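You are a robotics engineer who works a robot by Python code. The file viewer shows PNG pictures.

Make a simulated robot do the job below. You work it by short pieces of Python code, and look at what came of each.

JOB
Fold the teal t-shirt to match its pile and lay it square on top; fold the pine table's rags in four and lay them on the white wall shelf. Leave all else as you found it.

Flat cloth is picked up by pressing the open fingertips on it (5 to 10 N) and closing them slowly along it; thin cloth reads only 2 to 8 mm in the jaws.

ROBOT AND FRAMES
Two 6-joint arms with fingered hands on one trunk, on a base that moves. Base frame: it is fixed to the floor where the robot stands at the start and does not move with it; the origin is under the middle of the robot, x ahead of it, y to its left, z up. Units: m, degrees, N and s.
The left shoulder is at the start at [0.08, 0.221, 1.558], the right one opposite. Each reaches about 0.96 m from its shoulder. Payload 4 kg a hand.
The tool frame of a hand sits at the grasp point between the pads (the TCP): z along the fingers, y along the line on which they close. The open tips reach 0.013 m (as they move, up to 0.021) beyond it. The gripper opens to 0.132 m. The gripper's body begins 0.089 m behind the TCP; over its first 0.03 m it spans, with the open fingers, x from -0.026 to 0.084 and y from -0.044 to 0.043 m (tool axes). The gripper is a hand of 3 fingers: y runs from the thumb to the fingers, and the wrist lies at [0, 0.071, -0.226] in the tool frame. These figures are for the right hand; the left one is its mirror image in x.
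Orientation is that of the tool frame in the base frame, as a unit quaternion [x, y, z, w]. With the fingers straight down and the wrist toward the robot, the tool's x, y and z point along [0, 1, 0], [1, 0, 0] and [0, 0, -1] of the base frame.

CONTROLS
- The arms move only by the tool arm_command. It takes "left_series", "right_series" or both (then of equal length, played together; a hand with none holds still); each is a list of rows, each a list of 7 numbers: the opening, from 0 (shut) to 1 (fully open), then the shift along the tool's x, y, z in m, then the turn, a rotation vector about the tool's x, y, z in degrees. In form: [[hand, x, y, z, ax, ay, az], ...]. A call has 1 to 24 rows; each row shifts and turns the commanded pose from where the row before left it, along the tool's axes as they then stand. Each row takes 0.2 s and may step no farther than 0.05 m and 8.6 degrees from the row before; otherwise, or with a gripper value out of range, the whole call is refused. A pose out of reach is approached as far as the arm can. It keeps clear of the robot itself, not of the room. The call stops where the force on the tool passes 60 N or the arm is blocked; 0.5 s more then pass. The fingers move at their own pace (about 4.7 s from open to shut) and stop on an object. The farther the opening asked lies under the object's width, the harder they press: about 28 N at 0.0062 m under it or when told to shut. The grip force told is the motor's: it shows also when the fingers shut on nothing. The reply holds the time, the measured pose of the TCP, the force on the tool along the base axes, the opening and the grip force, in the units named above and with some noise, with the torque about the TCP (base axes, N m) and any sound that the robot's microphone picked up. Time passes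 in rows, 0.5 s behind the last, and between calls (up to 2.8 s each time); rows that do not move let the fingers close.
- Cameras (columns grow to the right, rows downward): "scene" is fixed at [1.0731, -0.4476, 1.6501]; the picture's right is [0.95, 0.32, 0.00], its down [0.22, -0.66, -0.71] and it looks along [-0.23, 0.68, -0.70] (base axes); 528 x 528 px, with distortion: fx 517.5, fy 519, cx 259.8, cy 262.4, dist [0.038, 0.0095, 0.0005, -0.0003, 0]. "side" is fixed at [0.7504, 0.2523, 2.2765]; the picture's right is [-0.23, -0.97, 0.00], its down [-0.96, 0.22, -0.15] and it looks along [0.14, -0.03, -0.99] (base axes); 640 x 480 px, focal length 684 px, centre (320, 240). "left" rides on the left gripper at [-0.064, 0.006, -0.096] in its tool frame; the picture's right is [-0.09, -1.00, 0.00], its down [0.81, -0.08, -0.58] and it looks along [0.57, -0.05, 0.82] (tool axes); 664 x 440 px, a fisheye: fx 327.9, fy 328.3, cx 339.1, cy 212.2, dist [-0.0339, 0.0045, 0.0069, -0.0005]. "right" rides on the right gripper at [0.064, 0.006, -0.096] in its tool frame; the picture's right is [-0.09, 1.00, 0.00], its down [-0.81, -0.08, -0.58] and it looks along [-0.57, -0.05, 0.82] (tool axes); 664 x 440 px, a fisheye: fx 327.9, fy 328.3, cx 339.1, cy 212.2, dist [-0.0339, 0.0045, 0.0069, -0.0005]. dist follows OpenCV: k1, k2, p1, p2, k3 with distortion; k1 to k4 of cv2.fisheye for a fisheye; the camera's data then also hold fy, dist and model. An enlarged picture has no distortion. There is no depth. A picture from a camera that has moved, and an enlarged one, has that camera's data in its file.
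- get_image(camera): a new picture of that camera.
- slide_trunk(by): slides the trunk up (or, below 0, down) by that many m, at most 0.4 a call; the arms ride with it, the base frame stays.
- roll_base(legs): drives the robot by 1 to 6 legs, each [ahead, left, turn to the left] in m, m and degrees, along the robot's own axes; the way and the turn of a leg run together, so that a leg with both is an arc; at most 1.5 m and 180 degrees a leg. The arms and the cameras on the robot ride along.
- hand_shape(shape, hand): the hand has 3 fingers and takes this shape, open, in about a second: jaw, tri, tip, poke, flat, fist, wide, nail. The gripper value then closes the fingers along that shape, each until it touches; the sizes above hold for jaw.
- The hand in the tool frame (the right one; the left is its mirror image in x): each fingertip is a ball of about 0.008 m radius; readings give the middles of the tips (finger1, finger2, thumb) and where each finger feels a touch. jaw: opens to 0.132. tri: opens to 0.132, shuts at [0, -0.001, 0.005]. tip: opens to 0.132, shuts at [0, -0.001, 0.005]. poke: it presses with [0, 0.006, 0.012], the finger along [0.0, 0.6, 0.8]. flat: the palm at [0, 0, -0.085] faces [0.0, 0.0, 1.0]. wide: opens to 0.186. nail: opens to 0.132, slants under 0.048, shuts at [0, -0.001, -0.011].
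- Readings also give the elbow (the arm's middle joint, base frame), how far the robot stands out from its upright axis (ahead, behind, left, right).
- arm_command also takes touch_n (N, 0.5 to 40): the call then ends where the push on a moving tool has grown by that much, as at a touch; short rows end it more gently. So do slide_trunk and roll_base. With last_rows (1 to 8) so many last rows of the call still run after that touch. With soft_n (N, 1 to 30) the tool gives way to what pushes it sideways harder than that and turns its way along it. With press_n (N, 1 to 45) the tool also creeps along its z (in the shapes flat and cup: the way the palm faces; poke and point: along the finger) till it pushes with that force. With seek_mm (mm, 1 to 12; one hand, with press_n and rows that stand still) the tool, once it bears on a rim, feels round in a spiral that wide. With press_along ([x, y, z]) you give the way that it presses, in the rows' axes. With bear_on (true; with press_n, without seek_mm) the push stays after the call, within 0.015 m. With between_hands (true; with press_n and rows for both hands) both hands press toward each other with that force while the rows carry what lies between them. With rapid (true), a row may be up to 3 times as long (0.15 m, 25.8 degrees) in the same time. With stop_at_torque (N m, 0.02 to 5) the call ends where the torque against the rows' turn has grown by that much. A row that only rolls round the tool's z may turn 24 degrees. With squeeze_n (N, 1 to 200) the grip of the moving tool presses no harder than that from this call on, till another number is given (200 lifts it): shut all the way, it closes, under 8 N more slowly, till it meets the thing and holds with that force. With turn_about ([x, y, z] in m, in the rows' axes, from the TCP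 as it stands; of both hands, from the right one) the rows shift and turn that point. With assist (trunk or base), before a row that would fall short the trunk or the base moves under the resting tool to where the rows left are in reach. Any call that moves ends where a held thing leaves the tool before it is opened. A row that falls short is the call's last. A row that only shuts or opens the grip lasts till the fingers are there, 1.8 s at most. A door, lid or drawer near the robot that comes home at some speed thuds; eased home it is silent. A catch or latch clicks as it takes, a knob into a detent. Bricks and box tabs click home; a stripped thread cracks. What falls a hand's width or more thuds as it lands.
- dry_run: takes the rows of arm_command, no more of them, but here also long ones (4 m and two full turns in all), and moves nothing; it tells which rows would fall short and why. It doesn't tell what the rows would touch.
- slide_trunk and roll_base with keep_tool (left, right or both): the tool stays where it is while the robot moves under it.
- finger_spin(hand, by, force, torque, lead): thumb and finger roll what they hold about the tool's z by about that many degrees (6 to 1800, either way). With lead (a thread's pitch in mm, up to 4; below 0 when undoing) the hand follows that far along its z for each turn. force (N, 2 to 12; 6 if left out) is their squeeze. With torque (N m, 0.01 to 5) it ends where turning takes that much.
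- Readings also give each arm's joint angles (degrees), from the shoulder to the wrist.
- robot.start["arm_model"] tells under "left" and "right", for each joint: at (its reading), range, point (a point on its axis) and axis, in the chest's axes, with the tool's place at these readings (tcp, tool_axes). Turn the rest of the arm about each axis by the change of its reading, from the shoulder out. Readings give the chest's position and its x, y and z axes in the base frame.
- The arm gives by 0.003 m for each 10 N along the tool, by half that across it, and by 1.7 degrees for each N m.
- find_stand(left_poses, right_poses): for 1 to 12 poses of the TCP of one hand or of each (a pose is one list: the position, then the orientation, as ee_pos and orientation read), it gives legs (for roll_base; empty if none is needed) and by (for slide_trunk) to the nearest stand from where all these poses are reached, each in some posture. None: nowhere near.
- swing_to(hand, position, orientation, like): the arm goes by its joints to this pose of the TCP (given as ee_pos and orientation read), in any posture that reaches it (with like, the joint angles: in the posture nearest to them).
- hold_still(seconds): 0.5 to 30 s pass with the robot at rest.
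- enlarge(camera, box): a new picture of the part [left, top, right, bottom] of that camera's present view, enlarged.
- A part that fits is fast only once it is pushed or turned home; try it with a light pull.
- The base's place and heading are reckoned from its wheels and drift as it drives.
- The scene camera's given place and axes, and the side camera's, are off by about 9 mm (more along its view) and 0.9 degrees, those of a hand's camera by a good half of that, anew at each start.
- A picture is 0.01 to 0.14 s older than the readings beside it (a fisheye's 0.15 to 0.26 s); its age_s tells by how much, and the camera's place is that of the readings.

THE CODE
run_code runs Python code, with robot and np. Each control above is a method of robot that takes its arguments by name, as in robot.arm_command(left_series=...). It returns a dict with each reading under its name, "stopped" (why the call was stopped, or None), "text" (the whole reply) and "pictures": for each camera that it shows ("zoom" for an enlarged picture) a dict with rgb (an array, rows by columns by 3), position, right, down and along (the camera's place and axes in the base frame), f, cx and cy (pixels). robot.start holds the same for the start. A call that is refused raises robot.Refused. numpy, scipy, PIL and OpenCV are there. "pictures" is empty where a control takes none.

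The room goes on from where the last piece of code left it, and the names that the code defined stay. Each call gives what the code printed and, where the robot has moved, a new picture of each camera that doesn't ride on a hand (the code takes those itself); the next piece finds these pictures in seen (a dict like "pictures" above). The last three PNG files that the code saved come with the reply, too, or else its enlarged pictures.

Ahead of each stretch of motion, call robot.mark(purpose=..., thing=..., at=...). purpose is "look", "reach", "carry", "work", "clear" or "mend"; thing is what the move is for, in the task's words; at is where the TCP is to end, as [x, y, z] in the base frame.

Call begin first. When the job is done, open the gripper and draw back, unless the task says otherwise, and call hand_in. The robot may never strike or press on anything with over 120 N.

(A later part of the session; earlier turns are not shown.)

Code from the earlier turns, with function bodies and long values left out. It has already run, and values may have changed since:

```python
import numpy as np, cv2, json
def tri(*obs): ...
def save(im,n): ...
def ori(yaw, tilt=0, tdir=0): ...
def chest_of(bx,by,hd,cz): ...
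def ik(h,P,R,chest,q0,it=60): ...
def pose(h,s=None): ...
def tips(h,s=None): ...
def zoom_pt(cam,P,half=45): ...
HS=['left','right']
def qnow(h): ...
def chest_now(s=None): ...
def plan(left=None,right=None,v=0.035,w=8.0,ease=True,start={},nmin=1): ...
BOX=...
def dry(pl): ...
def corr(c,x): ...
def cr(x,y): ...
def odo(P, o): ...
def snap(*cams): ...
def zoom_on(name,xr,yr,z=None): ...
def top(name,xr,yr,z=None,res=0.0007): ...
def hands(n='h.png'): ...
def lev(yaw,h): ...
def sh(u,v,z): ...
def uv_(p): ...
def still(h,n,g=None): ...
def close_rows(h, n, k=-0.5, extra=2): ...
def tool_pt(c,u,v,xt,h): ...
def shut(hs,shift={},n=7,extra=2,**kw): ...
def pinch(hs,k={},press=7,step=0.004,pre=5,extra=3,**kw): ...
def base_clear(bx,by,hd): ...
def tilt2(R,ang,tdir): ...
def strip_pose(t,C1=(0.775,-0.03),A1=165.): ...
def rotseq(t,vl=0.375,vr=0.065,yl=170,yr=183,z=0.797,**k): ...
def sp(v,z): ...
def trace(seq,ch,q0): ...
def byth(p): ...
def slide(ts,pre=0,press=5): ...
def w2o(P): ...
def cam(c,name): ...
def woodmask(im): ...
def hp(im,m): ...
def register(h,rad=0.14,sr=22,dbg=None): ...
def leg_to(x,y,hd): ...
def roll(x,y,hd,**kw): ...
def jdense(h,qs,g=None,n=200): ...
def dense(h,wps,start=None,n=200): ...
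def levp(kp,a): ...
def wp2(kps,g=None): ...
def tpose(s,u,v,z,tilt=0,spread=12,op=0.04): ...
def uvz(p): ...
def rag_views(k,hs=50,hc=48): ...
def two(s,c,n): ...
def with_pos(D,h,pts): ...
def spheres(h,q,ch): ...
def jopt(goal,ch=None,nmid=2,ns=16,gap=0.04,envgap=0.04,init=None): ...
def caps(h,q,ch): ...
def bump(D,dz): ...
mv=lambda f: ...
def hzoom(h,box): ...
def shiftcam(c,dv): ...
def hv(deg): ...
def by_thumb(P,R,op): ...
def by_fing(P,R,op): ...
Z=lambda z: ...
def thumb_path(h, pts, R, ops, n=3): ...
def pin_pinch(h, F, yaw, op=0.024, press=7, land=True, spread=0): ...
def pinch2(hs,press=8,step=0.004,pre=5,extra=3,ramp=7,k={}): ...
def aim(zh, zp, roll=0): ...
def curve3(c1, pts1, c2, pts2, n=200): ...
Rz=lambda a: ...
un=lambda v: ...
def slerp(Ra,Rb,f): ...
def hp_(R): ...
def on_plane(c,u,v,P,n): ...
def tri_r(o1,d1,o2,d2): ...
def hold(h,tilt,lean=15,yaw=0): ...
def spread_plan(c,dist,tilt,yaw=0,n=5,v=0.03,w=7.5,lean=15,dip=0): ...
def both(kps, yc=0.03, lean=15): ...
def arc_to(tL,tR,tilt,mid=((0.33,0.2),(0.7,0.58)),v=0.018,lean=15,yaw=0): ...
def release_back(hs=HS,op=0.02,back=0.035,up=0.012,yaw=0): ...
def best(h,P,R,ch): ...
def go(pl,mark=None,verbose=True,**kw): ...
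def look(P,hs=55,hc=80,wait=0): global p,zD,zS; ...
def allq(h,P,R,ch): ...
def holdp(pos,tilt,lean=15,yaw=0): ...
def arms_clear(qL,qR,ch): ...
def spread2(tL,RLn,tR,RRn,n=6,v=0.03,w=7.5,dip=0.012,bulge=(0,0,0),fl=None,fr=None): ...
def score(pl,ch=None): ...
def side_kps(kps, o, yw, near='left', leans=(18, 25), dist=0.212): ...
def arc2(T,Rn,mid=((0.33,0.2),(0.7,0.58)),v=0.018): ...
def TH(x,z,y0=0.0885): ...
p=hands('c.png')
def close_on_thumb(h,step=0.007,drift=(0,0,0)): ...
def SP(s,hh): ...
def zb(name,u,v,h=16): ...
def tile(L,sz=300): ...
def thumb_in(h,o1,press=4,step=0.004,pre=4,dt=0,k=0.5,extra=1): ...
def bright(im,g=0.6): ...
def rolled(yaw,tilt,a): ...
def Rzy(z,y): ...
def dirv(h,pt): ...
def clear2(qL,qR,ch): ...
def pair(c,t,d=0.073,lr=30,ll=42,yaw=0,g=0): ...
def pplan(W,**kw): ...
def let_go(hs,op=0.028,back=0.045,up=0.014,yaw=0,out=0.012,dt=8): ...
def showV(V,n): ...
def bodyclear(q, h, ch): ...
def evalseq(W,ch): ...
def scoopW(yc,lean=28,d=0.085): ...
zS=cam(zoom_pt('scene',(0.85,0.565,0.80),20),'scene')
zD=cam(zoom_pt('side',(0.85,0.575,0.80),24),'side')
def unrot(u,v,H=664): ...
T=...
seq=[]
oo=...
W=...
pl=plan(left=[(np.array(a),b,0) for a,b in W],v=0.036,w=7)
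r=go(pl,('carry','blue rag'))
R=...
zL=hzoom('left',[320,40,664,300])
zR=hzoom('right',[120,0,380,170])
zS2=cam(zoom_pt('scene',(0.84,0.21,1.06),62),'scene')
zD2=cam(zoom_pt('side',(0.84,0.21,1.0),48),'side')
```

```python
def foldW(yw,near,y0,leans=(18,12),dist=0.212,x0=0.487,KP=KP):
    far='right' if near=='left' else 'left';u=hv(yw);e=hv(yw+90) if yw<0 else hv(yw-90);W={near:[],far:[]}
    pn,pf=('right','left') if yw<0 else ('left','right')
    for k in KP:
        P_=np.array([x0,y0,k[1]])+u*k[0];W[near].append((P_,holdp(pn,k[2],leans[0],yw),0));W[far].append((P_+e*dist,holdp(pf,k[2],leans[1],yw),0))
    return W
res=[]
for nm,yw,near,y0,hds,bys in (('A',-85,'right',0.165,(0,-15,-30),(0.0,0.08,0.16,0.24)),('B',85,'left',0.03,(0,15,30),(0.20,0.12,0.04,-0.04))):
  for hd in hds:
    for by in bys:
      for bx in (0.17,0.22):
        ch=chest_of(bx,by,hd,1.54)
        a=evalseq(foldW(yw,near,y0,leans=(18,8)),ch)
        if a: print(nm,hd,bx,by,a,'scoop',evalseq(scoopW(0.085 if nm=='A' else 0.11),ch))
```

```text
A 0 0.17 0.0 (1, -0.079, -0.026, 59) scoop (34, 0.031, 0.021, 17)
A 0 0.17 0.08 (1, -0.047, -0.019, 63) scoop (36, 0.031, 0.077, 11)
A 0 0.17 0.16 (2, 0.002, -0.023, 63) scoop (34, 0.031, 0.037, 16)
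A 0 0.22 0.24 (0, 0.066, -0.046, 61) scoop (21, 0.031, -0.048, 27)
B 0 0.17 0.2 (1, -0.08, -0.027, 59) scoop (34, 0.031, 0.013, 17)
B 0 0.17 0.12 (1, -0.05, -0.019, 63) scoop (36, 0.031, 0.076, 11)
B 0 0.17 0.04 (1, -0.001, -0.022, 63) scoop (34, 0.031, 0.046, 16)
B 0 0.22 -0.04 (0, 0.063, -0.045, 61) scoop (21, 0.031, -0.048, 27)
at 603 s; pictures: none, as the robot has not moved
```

```python
ch=chest_now()
for h_ in (-30,-15,0,15):
  for pt in (-10,-25):
    q,e=ik('left',np.array([0.86,0.19,1.19]),aim(h_,pt,0),ch,qnow('left')+np.array([0,0,0,-30,0,60]));print(h_,pt,np.round(q).astype(int),round(e,3),round(bodyclear(q,'left',ch),3))
P,R=pose('left');Rn=aim(-20,-18,0)
pl=plan(left=[((P+np.array([0.87,0.19,1.19]))/2,slerp(R,Rn,0.5),0),(np.array([0.87,0.19,1.19]),Rn,0)],v=0.03,w=7)
r=go(pl,('work','blue rag'))
if r:
    P,R=pose('left');look(P+Z(-0.15),hs=60,hc=105,wait=1.0)
```

```text
-30 -10 [-38 -16 118 -70 -52 -29] 0.0 0.003
-30 -25 [-37 -11 124 -54 -65 -55] 0.0 -0.006
-15 -10 [-47 -10 113 -78 -75 -23] 0.0 -0.002
-15 -25 [-46  -6 119 -66 -83 -44] 0.0 -0.012
0 -10 [-52  -2 105 -83 -95 -20] 0.0 0.0
0 -25 [ -50    2  111  -74 -100  -37] 0.0 -0.008
15 -10 [ -54    7   95  -86 -111  -17] 0.0 -0.002
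15 -25 [ -52   10  101  -78 -115  -32] 0.0 -0.005
rows 15 bad [] 0 margin {'left': (18, 2, 0)} dq {'left': 5} arms (np.float64(0.158), 'cam', 'cam', 5) env (np.float64(0.124), 'L', 'fing', 'green', 14) qend {'left': [-43, -9, 118, -68, -71, -37]}
t 606.1 stopped None
  left [0.8709 0.1901 1.1898] F [1.5, 3.3, -1.3] open 0.008 ff 27.8 q [-43.1, -9.3, 0.0, 118.2, -67.8, -71.7, -37.4]
  right [0.7713 0.0695 0.9593] F [1.2, 1.7, -1.9] open 0.0277 ff 0.0 q [18.2, -17.1, 0.0, 89.9, 70.3, -90.3, -1.9]
  >> ["left joints allow a turn about the tool's z of: [90.0, -240.0]"]
at 609 s; pictures: scene, side, a.png, b.png
```

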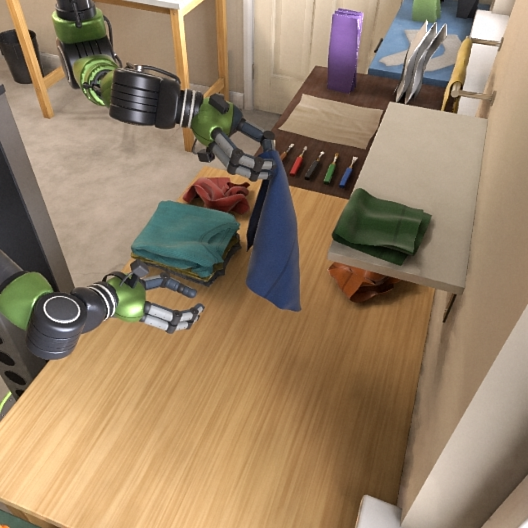

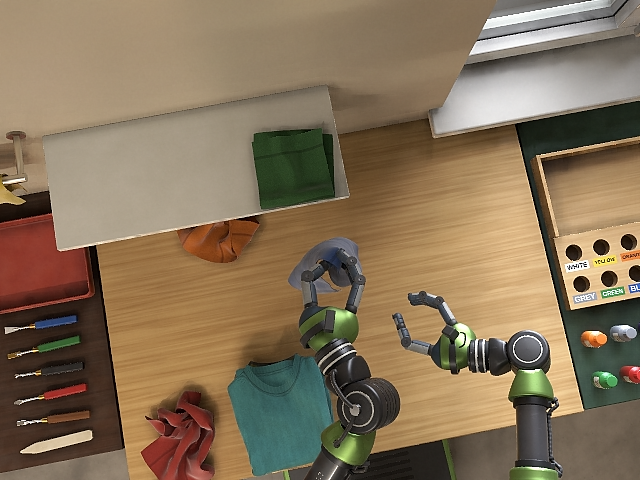

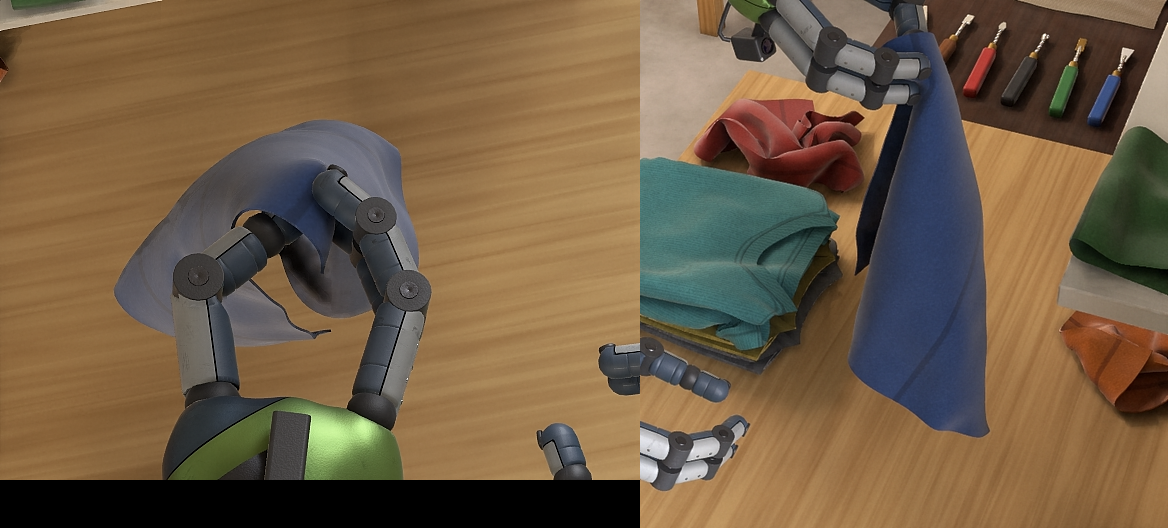

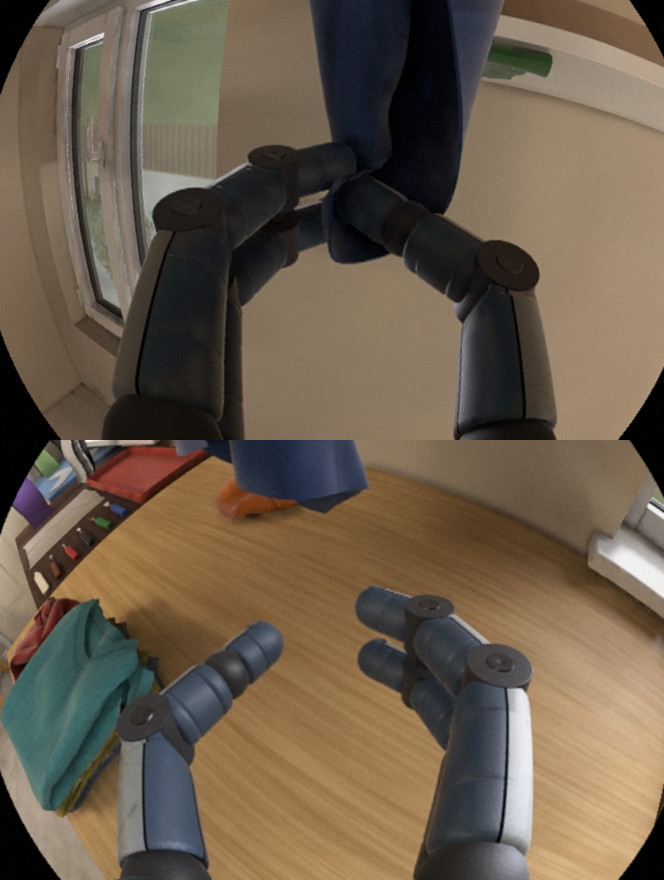

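```python
zD2=cam(zoom_pt('side',(0.85,0.2,1.1),36),'side');zS2=cam(zoom_pt('scene',(0.85,0.2,1.08),62),'scene');two({'rgb':bright(zD2['rgb'],0.7)},{'rgb':bright(zS2['rgb'],0.6)},'a.png')
zL=hzoom('left',[270,90,490,310]);save(np.rot90(bright(zL['rgb'],0.5),1).copy(),'b.png')
zR=hzoom('right',[150,0,400,110]);save(bright(zR['rgb'],0.6),'c.png')
P,R=pose('left')
A=tri((zD,322,273),(p['left'],333,259));print(A,R.T@(A[0]-P))
print('D',tri((zD,329,332),(zS,855-640,275)))
```

```text
(array([0.8454, 0.1948, 1.2026]), [0.0007, 0.0007]) [ 0.0041  0.0042 -0.0284]
D (array([0.8347, 0.1884, 1.0073]), [0.0, 0.0])
at 609 s; pictures: a.png, b.png, c.png
```

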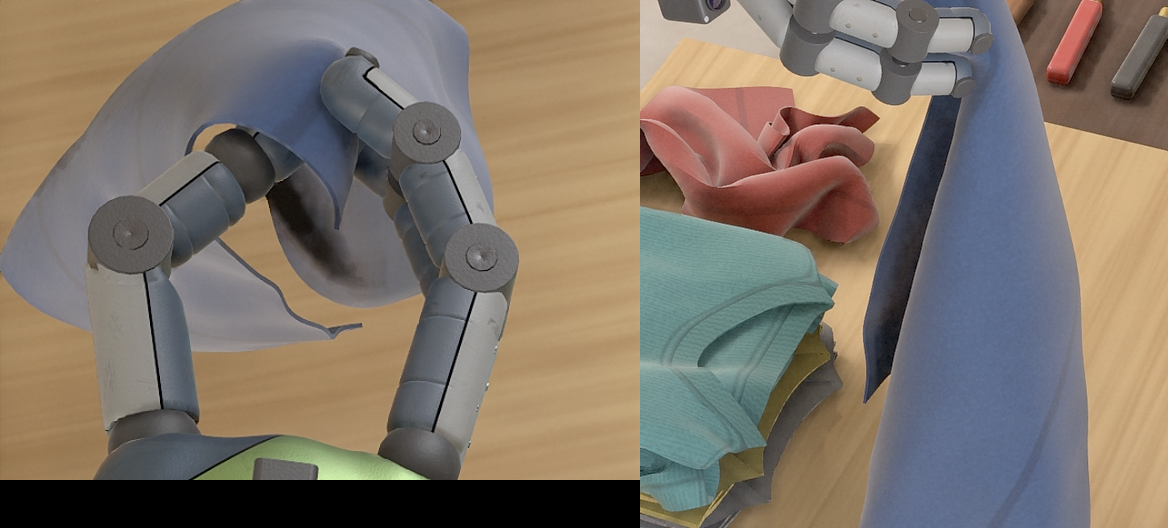

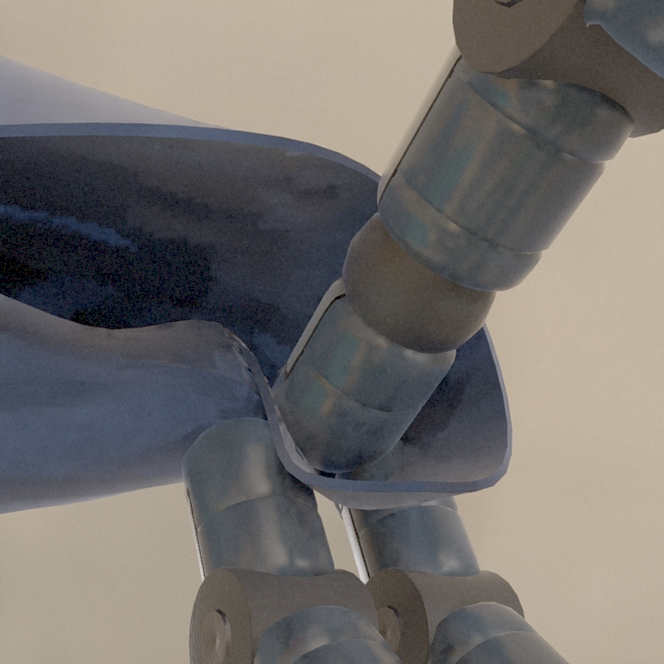

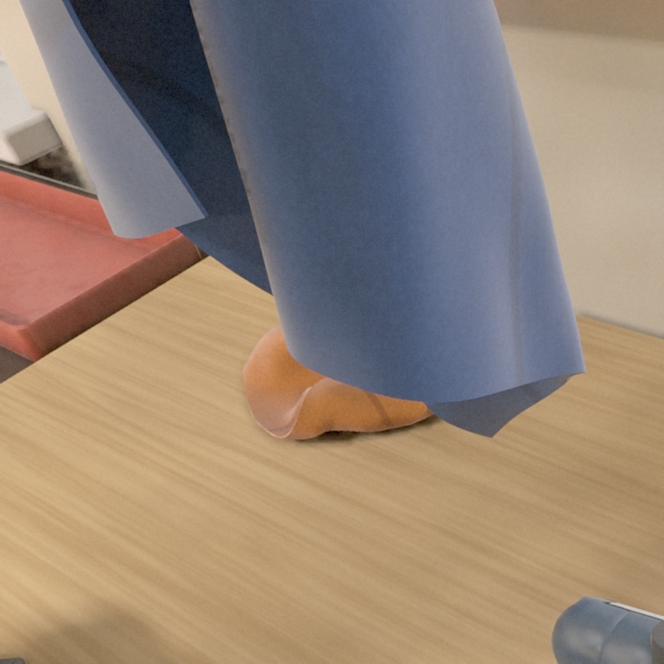

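```python
print('D',tri((zD2,361,325),(zS2,224,403),(zR,205,215)))
print('AD');E1=curve3(zS2,[(226,370),(225,330),(232,280),(243,235),(265,160),(285,110)],zD2,[(361,325),(335,332),(310,324),(285,300),(275,285),(245,262),(215,240),(195,200),(190,150)])
print('AD by R');E1=curve3(zR,[(185,185),(160,135),(125,90),(95,45),(75,10)],zS2,[(224,403),(226,370),(225,330),(232,280),(243,235),(265,160),(285,110)])
print('DC');E2=curve3(zR,[(180,224),(150,234),(120,236)],zD2,[(361,325),(335,338),(290,348),(230,352),(190,350),(90,330),(30,305),(2,270)])
for uv in [(585,372),(493,436)]: print(uv,tri((zR,*uv),(zS,988-640,433)),tri((zR,*uv),(zS,940-640,425)))
print(P)
```

```text
D (array([0.835 , 0.1854, 0.997 ]), [0.0011, 0.0017, 0.0012])
AD
(226, 370) [333. 331.] [0.8341 0.1931 1.0115] 0.0
(225, 330) [330. 330.] [0.8332 0.1947 1.033 ] 0.0
(232, 280) [312. 325.] [0.8343 0.2002 1.0568] 0.0001
(243, 235) [295. 310.] [0.8376 0.2045 1.0787] 0.0001
(265, 160) [266. 278.] [0.8447 0.2114 1.1142] 0.0
(285, 110) [235. 254.] [0.8505 0.2183 1.1354] 0.0
AD by R
(185, 185) [224. 395.] [0.8349 0.1884 1.001 ] 0.0001
(160, 135) [225. 379.] [0.8349 0.1898 1.0097] 0.0001
(125, 90) [226. 359.] [0.8338 0.1938 1.017 ] 0.0001
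(95, 45) [225. 345.] [0.8329 0.1955 1.0236] 0.0001
(75, 10) [225. 335.] [0.8325 0.1965 1.0285] 0.0
DC
(180, 224) [325. 340.] [0.8333 0.1948 0.993 ] 0.0
(150, 234) [260. 350.] [0.8349 0.2131 0.9872] 0.0
(120, 236) [102. 332.] [0.8497 0.2556 0.974 ] 0.0007
(585, 372) (array([0.9506, 0.1524, 0.9079]), [0.005, 0.005]) (array([0.9189, 0.133 , 0.9291]), [0.0034, 0.0034])
(493, 436) (array([0.9431, 0.1942, 0.8646]), [0.0003, 0.0003]) (array([0.9108, 0.1674, 0.8935]), [0.0012, 0.0012])
[0.871  0.19   1.1899]
at 609 s; pictures: none, as the robot has not moved
```

```python
ch=chest_now()
for a in (-30,-40,-50):
    Pl=np.array([0.87,0.16,1.19]);Rl=Rz(a)@pose('left')[1];ql,e=ik('left',Pl,Rl,ch,qnow('left'));print('L',a,np.round(ql).astype(int),round(e,3))
    Dn=Pl+Rz(a)@(np.array([0.835,0.186,0.997])-pose('left')[0]);h_=90+a
    for pt in (0,10):
        G=Dn+hv(h_)*0.022+Z(0.017)
        for ro in (180,0): print('   R',pt,ro,np.round(G,3),allq('right',G,aim(h_,pt,ro),ch))
for by in (0.05,0.085):
  for cz in (1.56,1.52):
    ch2=chest_of(0.22,by,0,cz);W=foldW(100,'right',0.055,leans=(18,15))
    print(by,cz,evalseq(W,ch2),[best(h,W[h][0][0],W[h][0][1],ch2) for h in HS],evalseq(scoopW(0.135),ch2))
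```

```text
L -30 [-27 -12 120 -30 -37 -72] 0.0
   R 0 180 [0.848 0.194 1.014] [[-14, -10, 77, -15, 24, -76]]
   R 0 0 [0.848 0.194 1.014] [[1, 8, 56, 85, -100, -26], [1, 8, 56, -95, 100, 154]]
   R 10 180 [0.848 0.194 1.014] [[-14, -6, 65, -8, 39, -76]]
   R 10 0 [0.848 0.194 1.014] [[0, 15, 38, 90, -103, -42], [0, 15, 38, -90, 103, 138]]
L -40 [ -19  -11  119   -2  -33 -100] 0.0
   R 0 180 [0.854 0.197 1.014] [[-23, -11, 77, -151, -27, 64], [-23, -11, 77, 29, 27, -116]]
   R 0 0 [0.854 0.197 1.014] [[-2, 2, 63, 91, -89, -24], [-2, 2, 63, -89, 89, 156]]
   R 10 180 [0.854 0.197 1.014] [[-23, -7, 66, -160, -41, 79], [-23, -7, 66, 20, 41, -101]]
   R 10 0 [0.854 0.197 1.014] [[-2, 8, 49, 97, -93, -40], [-2, 8, 49, -83, 93, 140]]
L -50 [ -13   -7  116   26  -36 -127] 0.0
   R 0 180 [0.861 0.199 1.014] [[-31, -10, 77, -123, -38, 40], [-31, -10, 77, 57, 38, -140]]
   R 0 0 [0.861 0.199 1.014] [[-6, -2, 69, 96, -76, -24], [-6, -2, 69, -84, 76, 156]]
   R 10 180 [0.861 0.199 1.014] [[-31, -6, 65, -137, -49, 60], [-31, -6, 65, 43, 49, -120]]
   R 10 0 [0.861 0.199 1.014] [[-6, 3, 55, 105, -81, -41], [-6, 3, 55, -75, 81, 139]]
0.05 1.56 None [[-28, 23, 76, 10, -107, 140], [-47, -30, 132, -11, -93, -43]] (22, 0.031, -0.03, 21)
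0.05 1.52 (2, 0.056, -0.029, 65) [[-28, 24, 82, 10, -113, 141], [-47, -28, 138, -11, -100, -45]] (22, 0.031, -0.048, 27)
0.085 1.56 None [[-31, 26, 72, 10, -105, 143], [-38, -34, 134, -9, -90, -51]] (24, 0.031, 0.027, 7)
0.085 1.52 (4, 0.079, -0.029, 62) [[-31, 27, 77, 11, -111, 144], [-38, -33, 140, -9, -97, -52]] (24, 0.031, 0.024, 13)
at 609 s; pictures: none, as the robot has not moved
```

```python
Dp=np.array([0.835,0.186,0.997]);Rg=aim(75,0,180);G=Dp+np.array([0,0.024,0.018]);Gt=G-Rg[:,2]*0.004;pre=Gt-hv(82)*0.05
P,R=pose('right');Rm=ori(55,58,55)
W=[(P+np.array([0.012,0.015,0.012]),slerp(R,Rm,0.5),0.028),(P+np.array([0.025,0.03,0.025]),Rm,0.026),(pre-hv(75)*0.025+Z(-0.005),slerp(Rm,Rg,0.5),0.024),(pre,Rg,0.022)]
pl=plan(right=W,v=0.03,w=8)
r=go(pl,('reach','blue rag'))
if r: look(G,hs=50,hc=55,wait=0);zR=hzoom('right',[190,40,490,340]);save(bright(zR['rgb'],0.6),'c.png')
```

```text
rows 27 bad [('right', 23, np.float64(0.083)), ('right', 24, np.float64(0.167)), ('right', 25, np.float64(0.22)), ('right', 26, np.float64(0.242))] 4 margin {'right': (0, 5, 23)} dq {'right': 23} arms (np.float64(0.093), 'fing', 'fing', 26) env (np.float64(0.103), 'R', 'fing', 'shelf', 26) qend {'right': [6, -4, 68, 116, -47, -172]}
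NOT RUN right hand would fall short: row 24 (row 24: joint 6 at its end (1 is at the shoulder); short by 0.003 m and 6.0 degrees; another posture of the arm reaches the last pose; with assist the robot looks for a place from which the rows are in reach)
right fingertips at the last pose, as now bent (base frame): [[0.806, 0.164, 1.008], [0.812, 0.162, 1.031], [0.848, 0.146, 1.008]]
at 609 s; pictures: scene, side
```

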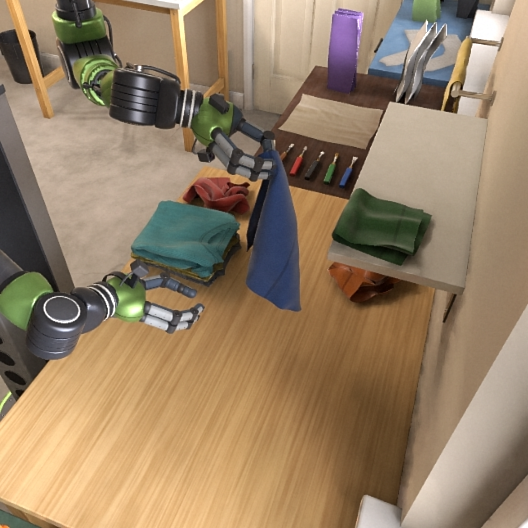

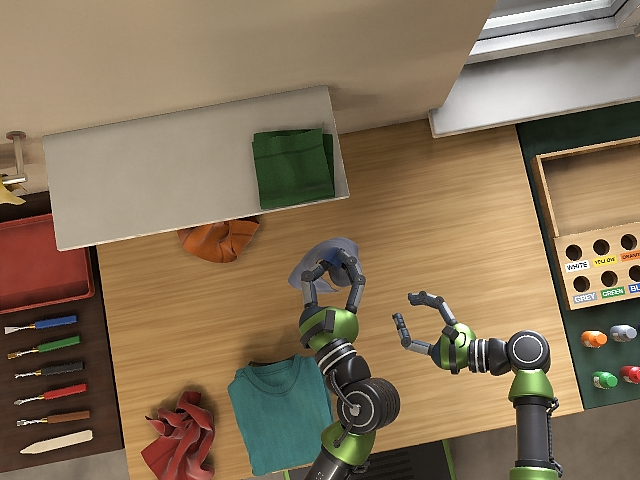

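```python
ch=chest_now()
for G_ in [(0.835,0.21,1.015),(0.835,0.15,1.015),(0.835,0.21,1.09),(0.87,0.21,1.09)]:
  for h_ in (60,72,85):
    print(G_,h_,[(pt,[q for q in allq('right',np.array(G_),aim(h_,pt,180),ch) if q[4]<0]) for pt in (-5,-15,-25)])
```

```text
(0.835, 0.21, 1.015) 60 [(-5, []), (-15, []), (-25, [[-21, -15, 98, -16, -13, -90]])]
(0.835, 0.21, 1.015) 72 [(-5, [[-10, -9, 79, 123, -27, 139]]), (-15, [[-11, -11, 88, 92, -20, 164]]), (-25, [[-13, -11, 95, 50, -20, -160]])]
(0.835, 0.21, 1.015) 85 [(-5, [[-4, -2, 72, 106, -43, 152]]), (-15, [[-5, -4, 82, 87, -38, 164]]), (-25, [])]
(0.835, 0.15, 1.015) 60 [(-5, [[-5, -15, 84, 136, -22, 127]]), (-15, [[-6, -16, 93, 99, -13, 159]]), (-25, [[-9, -17, 99, 35, -14, -144]])]
(0.835, 0.15, 1.015) 72 [(-5, [[2, -9, 80, 111, -37, 149]]), (-15, [[1, -11, 88, 89, -31, 164]]), (-25, [])]
(0.835, 0.15, 1.015) 85 [(-5, [[6, -2, 72, 101, -52, 155]]), (-15, [[5, -4, 82, 86, -48, 164]]), (-25, [])]
(0.835, 0.21, 1.09) 60 [(-5, [[-18, -17, 99, 152, -4, 114]]), (-15, [[-19, -17, 106, 0, -10, -100]]), (-25, [[-21, -16, 111, -8, -25, -98]])]
(0.835, 0.21, 1.09) 72 [(-5, [[-10, -13, 96, 96, -22, 168]]), (-15, [[-11, -13, 103, 60, -23, -162]]), (-25, [[-13, -13, 108, 32, -30, -141]])]
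(0.835, 0.21, 1.09) 85 [(-5, [[-4, -6, 90, 91, -41, 172]]), (-15, []), (-25, [[-7, -7, 103, 53, -43, -164]])]
(0.87, 0.21, 1.09) 60 [(-5, [[-16, -12, 95, 125, -5, 142]]), (-15, [[-17, -12, 102, 11, -12, -111]]), (-25, [[-19, -11, 107, -3, -25, -104]])]
(0.87, 0.21, 1.09) 72 [(-5, [[-9, -8, 91, 95, -23, 170]]), (-15, [[-10, -8, 98, 61, -24, -162]]), (-25, [[-12, -7, 104, 34, -31, -143]])]
(0.87, 0.21, 1.09) 85 [(-5, [[-4, -1, 84, 92, -41, 171]]), (-15, []), (-25, [[-7, -2, 98, 54, -43, -164]])]
at 609 s; pictures: none, as the robot has not moved
```

```python
PL,RL=pose('left');a=-18
Pl=np.array([0.87,0.135,1.225]);Rl=Rz(a)@RL;Dn=Pl+Rz(a)@(Dp-PL);print(Dn)
Rg=aim(66,-22,180);G=Dn+hv(90+a)*0.024+Z(0.018);pre=G-hv(70)*0.06+Z(0.012)
P,R=pose('right');Rm=ori(55,55,55)
W=[(P+np.array([0.005,0.0,0.025]),slerp(R,Rm,0.5),0.028),(P+np.array([0.015,0.005,0.055]),Rm,0.026),(pre-hv(66)*0.025+Z(-0.005),slerp(Rm,Rg,0.5),0.024),(pre,Rg,0.022)]
Wl=[(PL+(Pl-PL)*f,slerp(RL,Rl,f),0) for f in (0.4,0.8,0.97,1)]
pl=plan(right=W,left=Wl,v=0.03,w=8)
r=go(pl,('reach','blue rag','right'))
if r: look(G,hs=50,hc=55,wait=0.5);zR=hzoom('right',[190,40,490,340]);save(bright(zR['rgb'],0.6),'c.png')
```

```text
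[0.8345 0.1423 1.0321]
rows 27 bad [] 0 margin {'left': (25, 2, 13), 'right': (3, 5, 26)} dq {'left': 1, 'right': 15} arms (np.float64(0.1), 'fing', 'fing', 18) env (np.float64(0.124), 'L', 'fing', 'green', 0) qend {'left': [-39, -7, 122, -52, -57, -54], 'right': [5, -18, 107, 60, -32, -169]}
  >> ["left joints allow a turn about the tool's z of: [70.0, -260.0]", "right joints allow a turn about the tool's z of: [250.0, -90.0]"]
t 616.5 stopped None
  left [0.8689 0.1355 1.2242] F [1.8, 3.8, -1.5] open 0.008 ff 27.7 q [-40.0, -7.9, 0.0, 123.0, -52.8, -57.9, -54.1]
  right [0.8222 0.1096 1.0622] F [0.9, 3.2, -2.1] open 0.0228 ff 0.1 q [4.7, -18.7, 0.0, 107.2, 60.1, -31.9, -169.3]
  >> ["left joints allow a turn about the tool's z of: [60.0, -270.0]", "right joints allow a turn about the tool's z of: [140.0, 0.0]"]
at 617 s; pictures: scene, side, a.png, b.png, c.png
```

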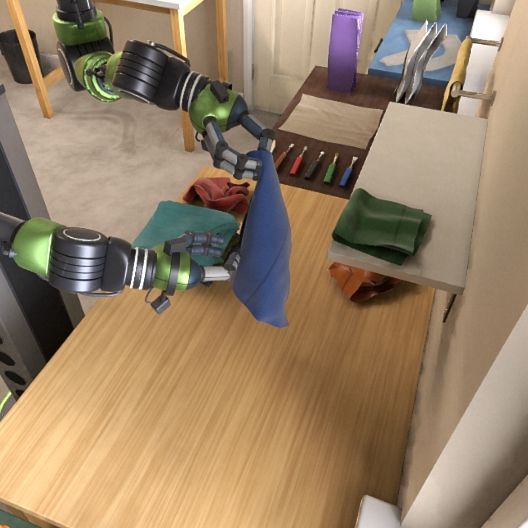

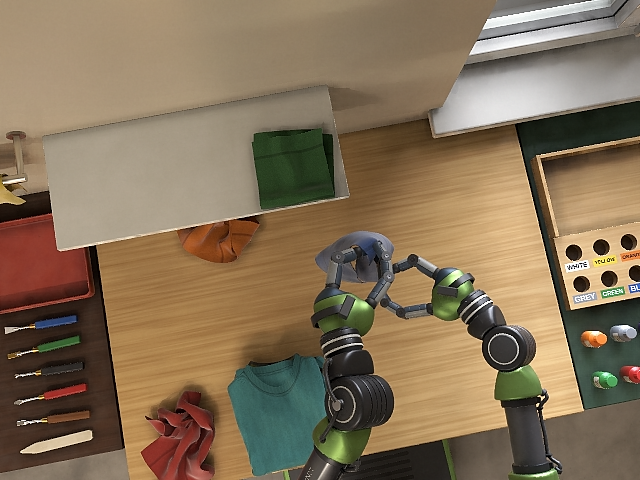

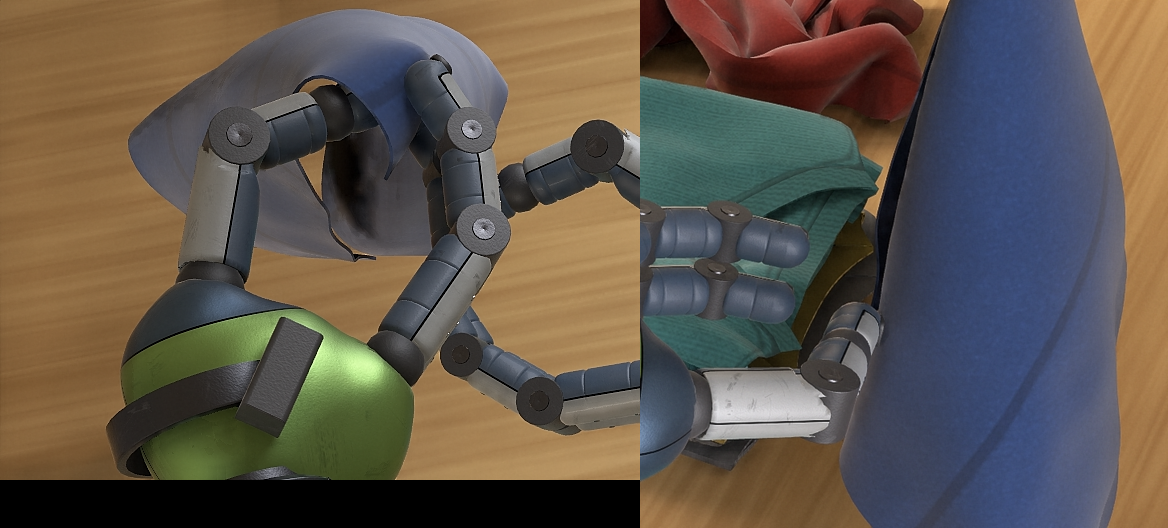

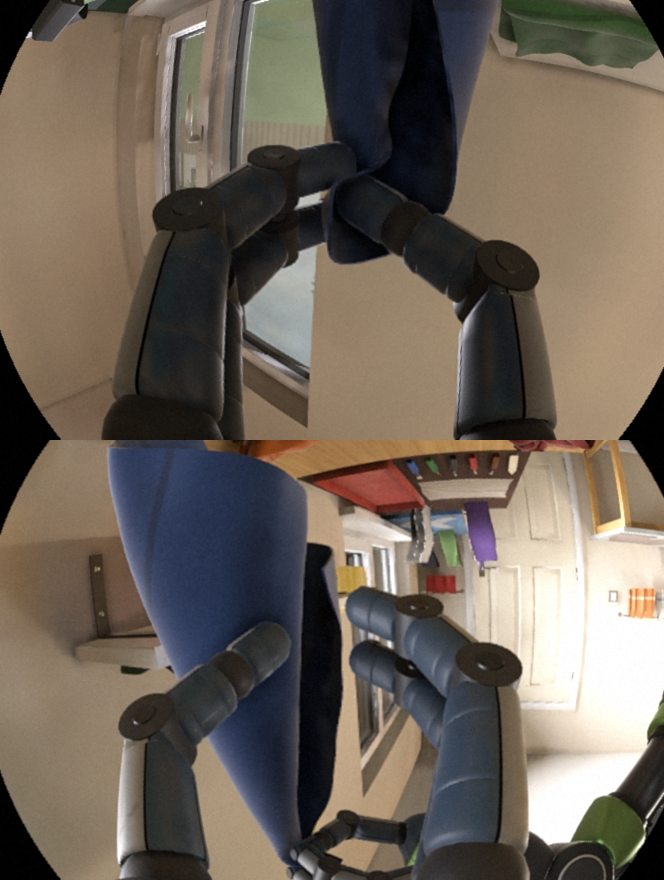

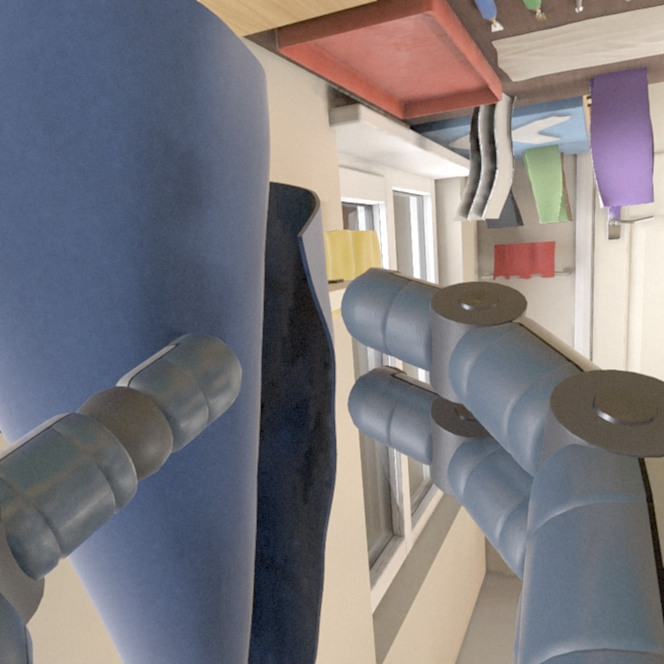

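```python
Dp2,e=tri((zR,300,235),(zD,376,257));print(Dp2,e)
E1=curve3(zR,[(312,290),(330,350),(335,420),(330,500)],zD,[(376,257),(355,258),(340,245),(328,228),(326,208),(310,185),(298,160)])
E2=curve3(zR,[(318,200),(305,188),(275,183)],zD,[(376,257),(355,262),(300,256),(255,248),(190,210),(130,160)])
print(tips('right'))
```

```text
[0.835  0.1405 1.034 ] [0.0009, 0.0009]
(312, 290) [357. 258.] [0.836  0.1482 1.0481] 0.0
(330, 350) [355. 258.] [0.8342 0.1508 1.0649] 0.0009
(335, 420) [357. 258.] [0.8336 0.1513 1.085 ] 0.0
(330, 500) [332. 234.] [0.8419 0.1605 1.1145] 0.0
(318, 200) [261. 249.] [0.8488 0.1811 1.0227] 0.0001
(305, 188) [336. 260.] [0.8387 0.1539 1.0216] 0.0
(275, 183) [160. 185.] [0.8824 0.2129 1.0119] 0.0
[[0.8055 0.1193 1.0485]
 [0.8101 0.1256 1.0713]
 [0.8419 0.1047 1.0611]]
at 617 s; pictures: none, as the robot has not moved
```

```python
Rg=aim(67,-22,180)
W=[(np.array(a),Rg,o) for a,o in [((0.828,0.135,1.054),0.02),((0.834,0.156,1.049),0.018),((0.839,0.171,1.047),0.016)]]
r=go(plan(right=W,v=0.014),('reach','blue rag'))
if r: look(G,hs=50,hc=55,wait=0);zR=hzoom('right',[190,40,490,340]);save(bright(zR['rgb'],0.55),'c.png')
```

```text
rows 6 bad [] 0 margin {'right': (3, 5, 0)} dq {'right': 3} arms (np.float64(0.092), 'fing', 'palm', 5) env (np.float64(0.107), 'R', 'fing', 'shelf', 5) qend {'right': [-8, -15, 101, 51, -22, -158]}
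t 618.9 stopped None
  left [0.8687 0.1356 1.2243] F [1.8, 3.9, -1.6] open 0.008 ff 27.8 q [-40.0, -8.0, 0.0, 123.1, -52.8, -57.9, -54.1]
  right [0.8383 0.1712 1.0465] F [0.6, 2.5, -1.9] open 0.0171 ff 0.0 q [-7.8, -15.2, 0.0, 101.8, 50.5, -21.6, -158.1]
  >> ["right joints allow a turn about the tool's z of: [0.0, 0.0]"]
at 620 s; pictures: scene, side, a.png, b.png, c.png
```

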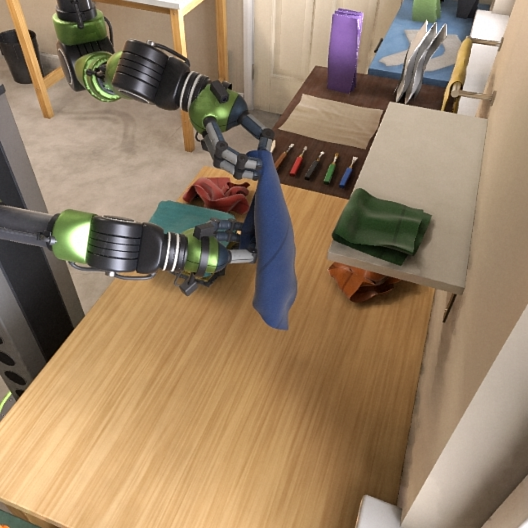

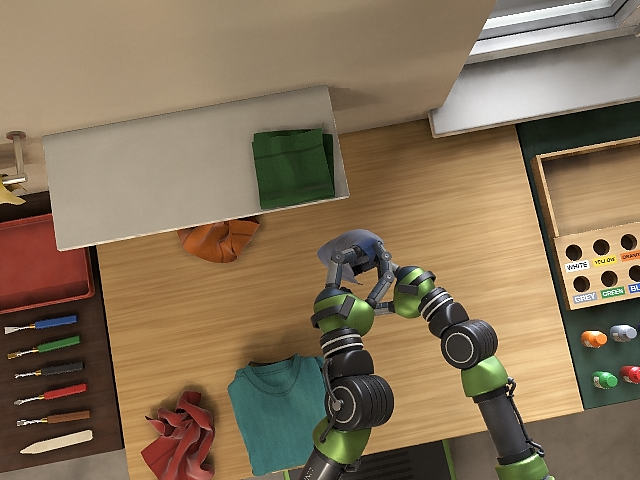

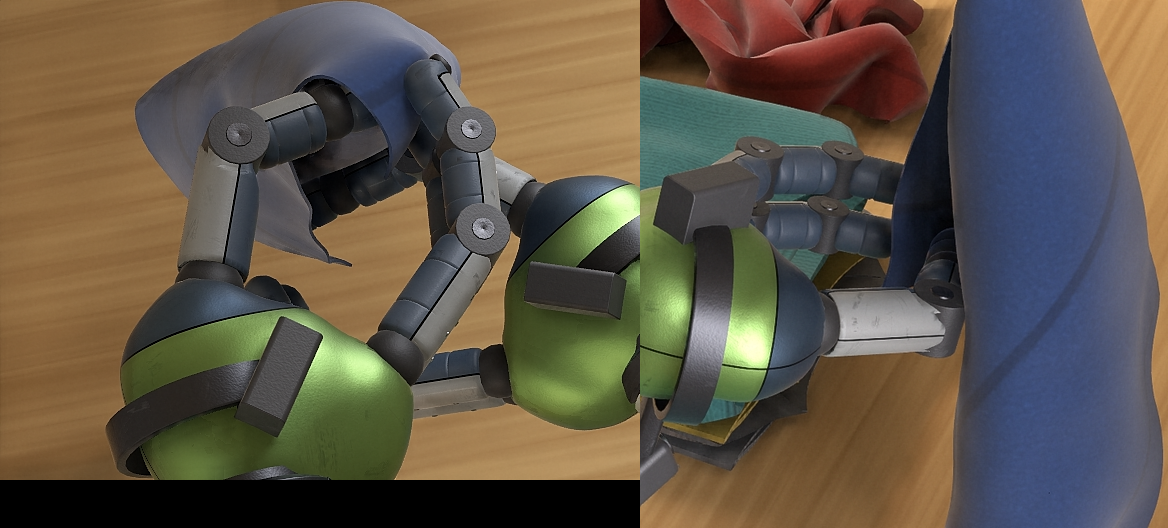

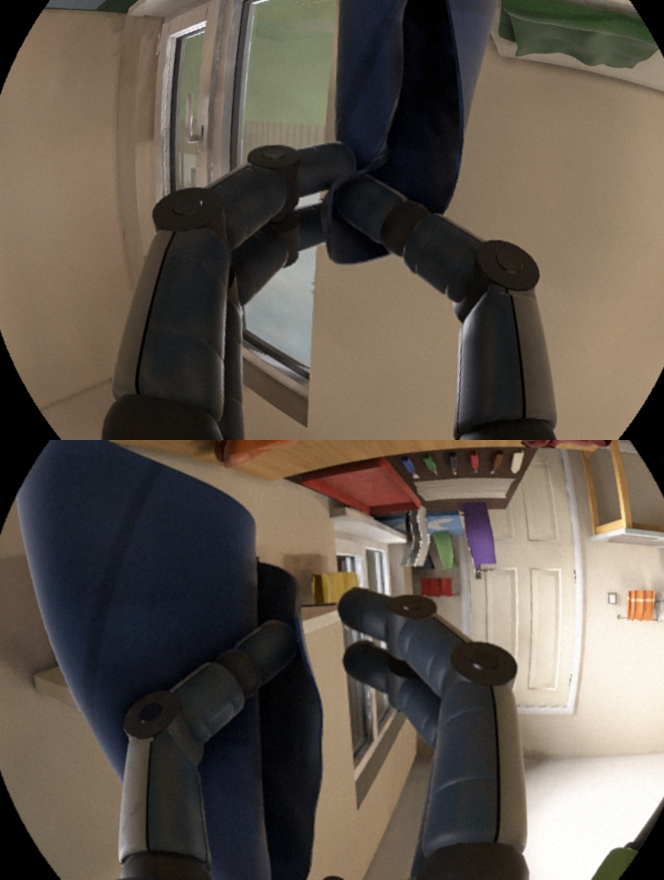

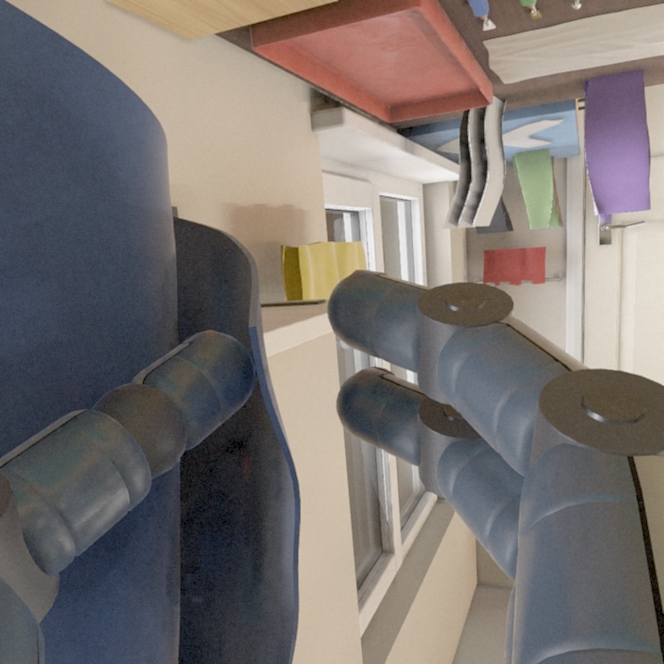

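```python
Dp3,e=tri((zR,252,335),(zD,352,264));print(Dp3,e)
E1=curve3(zR,[(270,400),(293,470),(297,560)],zD,[(352,264),(330,260),(318,245),(308,228),(305,200),(295,170)])
E2=curve3(zR,[(254,290),(245,255),(215,230)],zD,[(352,264),(325,264),(290,252),(255,240),(190,200),(140,125)])
P,R=pose('right');print(R.T@(Dp3-P),(E1-P)@R,(E2-P)@R,tips('right'))
```

```text
[0.8343 0.1501 1.0354] [0.0008, 0.0008]
(270, 400) [332. 260.] [0.8367 0.1581 1.0487] 0.0005
(293, 470) [331. 260.] [0.8352 0.1598 1.0633] 0.0013
(297, 560) [333. 261.] [0.8347 0.1597 1.082 ] 0.0
(254, 290) [325. 264.] [0.8377 0.159  1.0285] 0.0
(245, 255) [328. 264.] [0.8379 0.1575 1.0222] 0.0
(215, 230) [186. 194.] [0.8763 0.204  1.0151] 0.0
[ 0.0182 -0.0046 -0.0153] [[ 0.0027 -0.0037 -0.0126]
 [-0.0112 -0.0016 -0.0171]
 [-0.0284 -0.0011 -0.0244]] [[ 0.021  -0.0043 -0.0039]
 [ 0.0273 -0.005  -0.0027]
 [ 0.0122 -0.0222  0.0535]] [[0.8229 0.1773 1.0333]
 [0.8265 0.1863 1.0568]
 [0.8555 0.1675 1.0449]]
at 620 s; pictures: none, as the robot has not moved
```

```python
robot.mark(purpose='reach',thing='blue rag',at=[0.843,0.174,1.046])
r=shut(['right'],{'right':R@np.array([0,-0.004,0.004])},n=5)
look(G+Z(0.05),hs=50,hc=80,wait=0);zR=hzoom('right',[190,40,490,340]);save(bright(zR['rgb'],0.55),'c.png')
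print(np.linalg.norm(pose('left')[0]-pose('right')[0]))
```

```text
t 621.2 stopped None
  left [0.8686 0.1356 1.2244] F [1.7, 4.0, -1.5] open 0.008 ff 28.0 q [-40.0, -8.0, 0.0, 123.1, -52.8, -57.9, -54.1]
  right [0.8432 0.1732 1.0448] F [0.6, 2.9, -1.9] open 0.0057 ff 28.4 q [-8.1, -14.4, 0.0, 100.9, 50.4, -21.2, -157.9]
right [[0.0123, 0.0035, 0.0018], [-0.0118, 0.0057, 0.0014], [0.0, -0.0035, 0.0004]]
0.18524329947396206
at 624 s; pictures: scene, side, a.png, b.png, c.png
```

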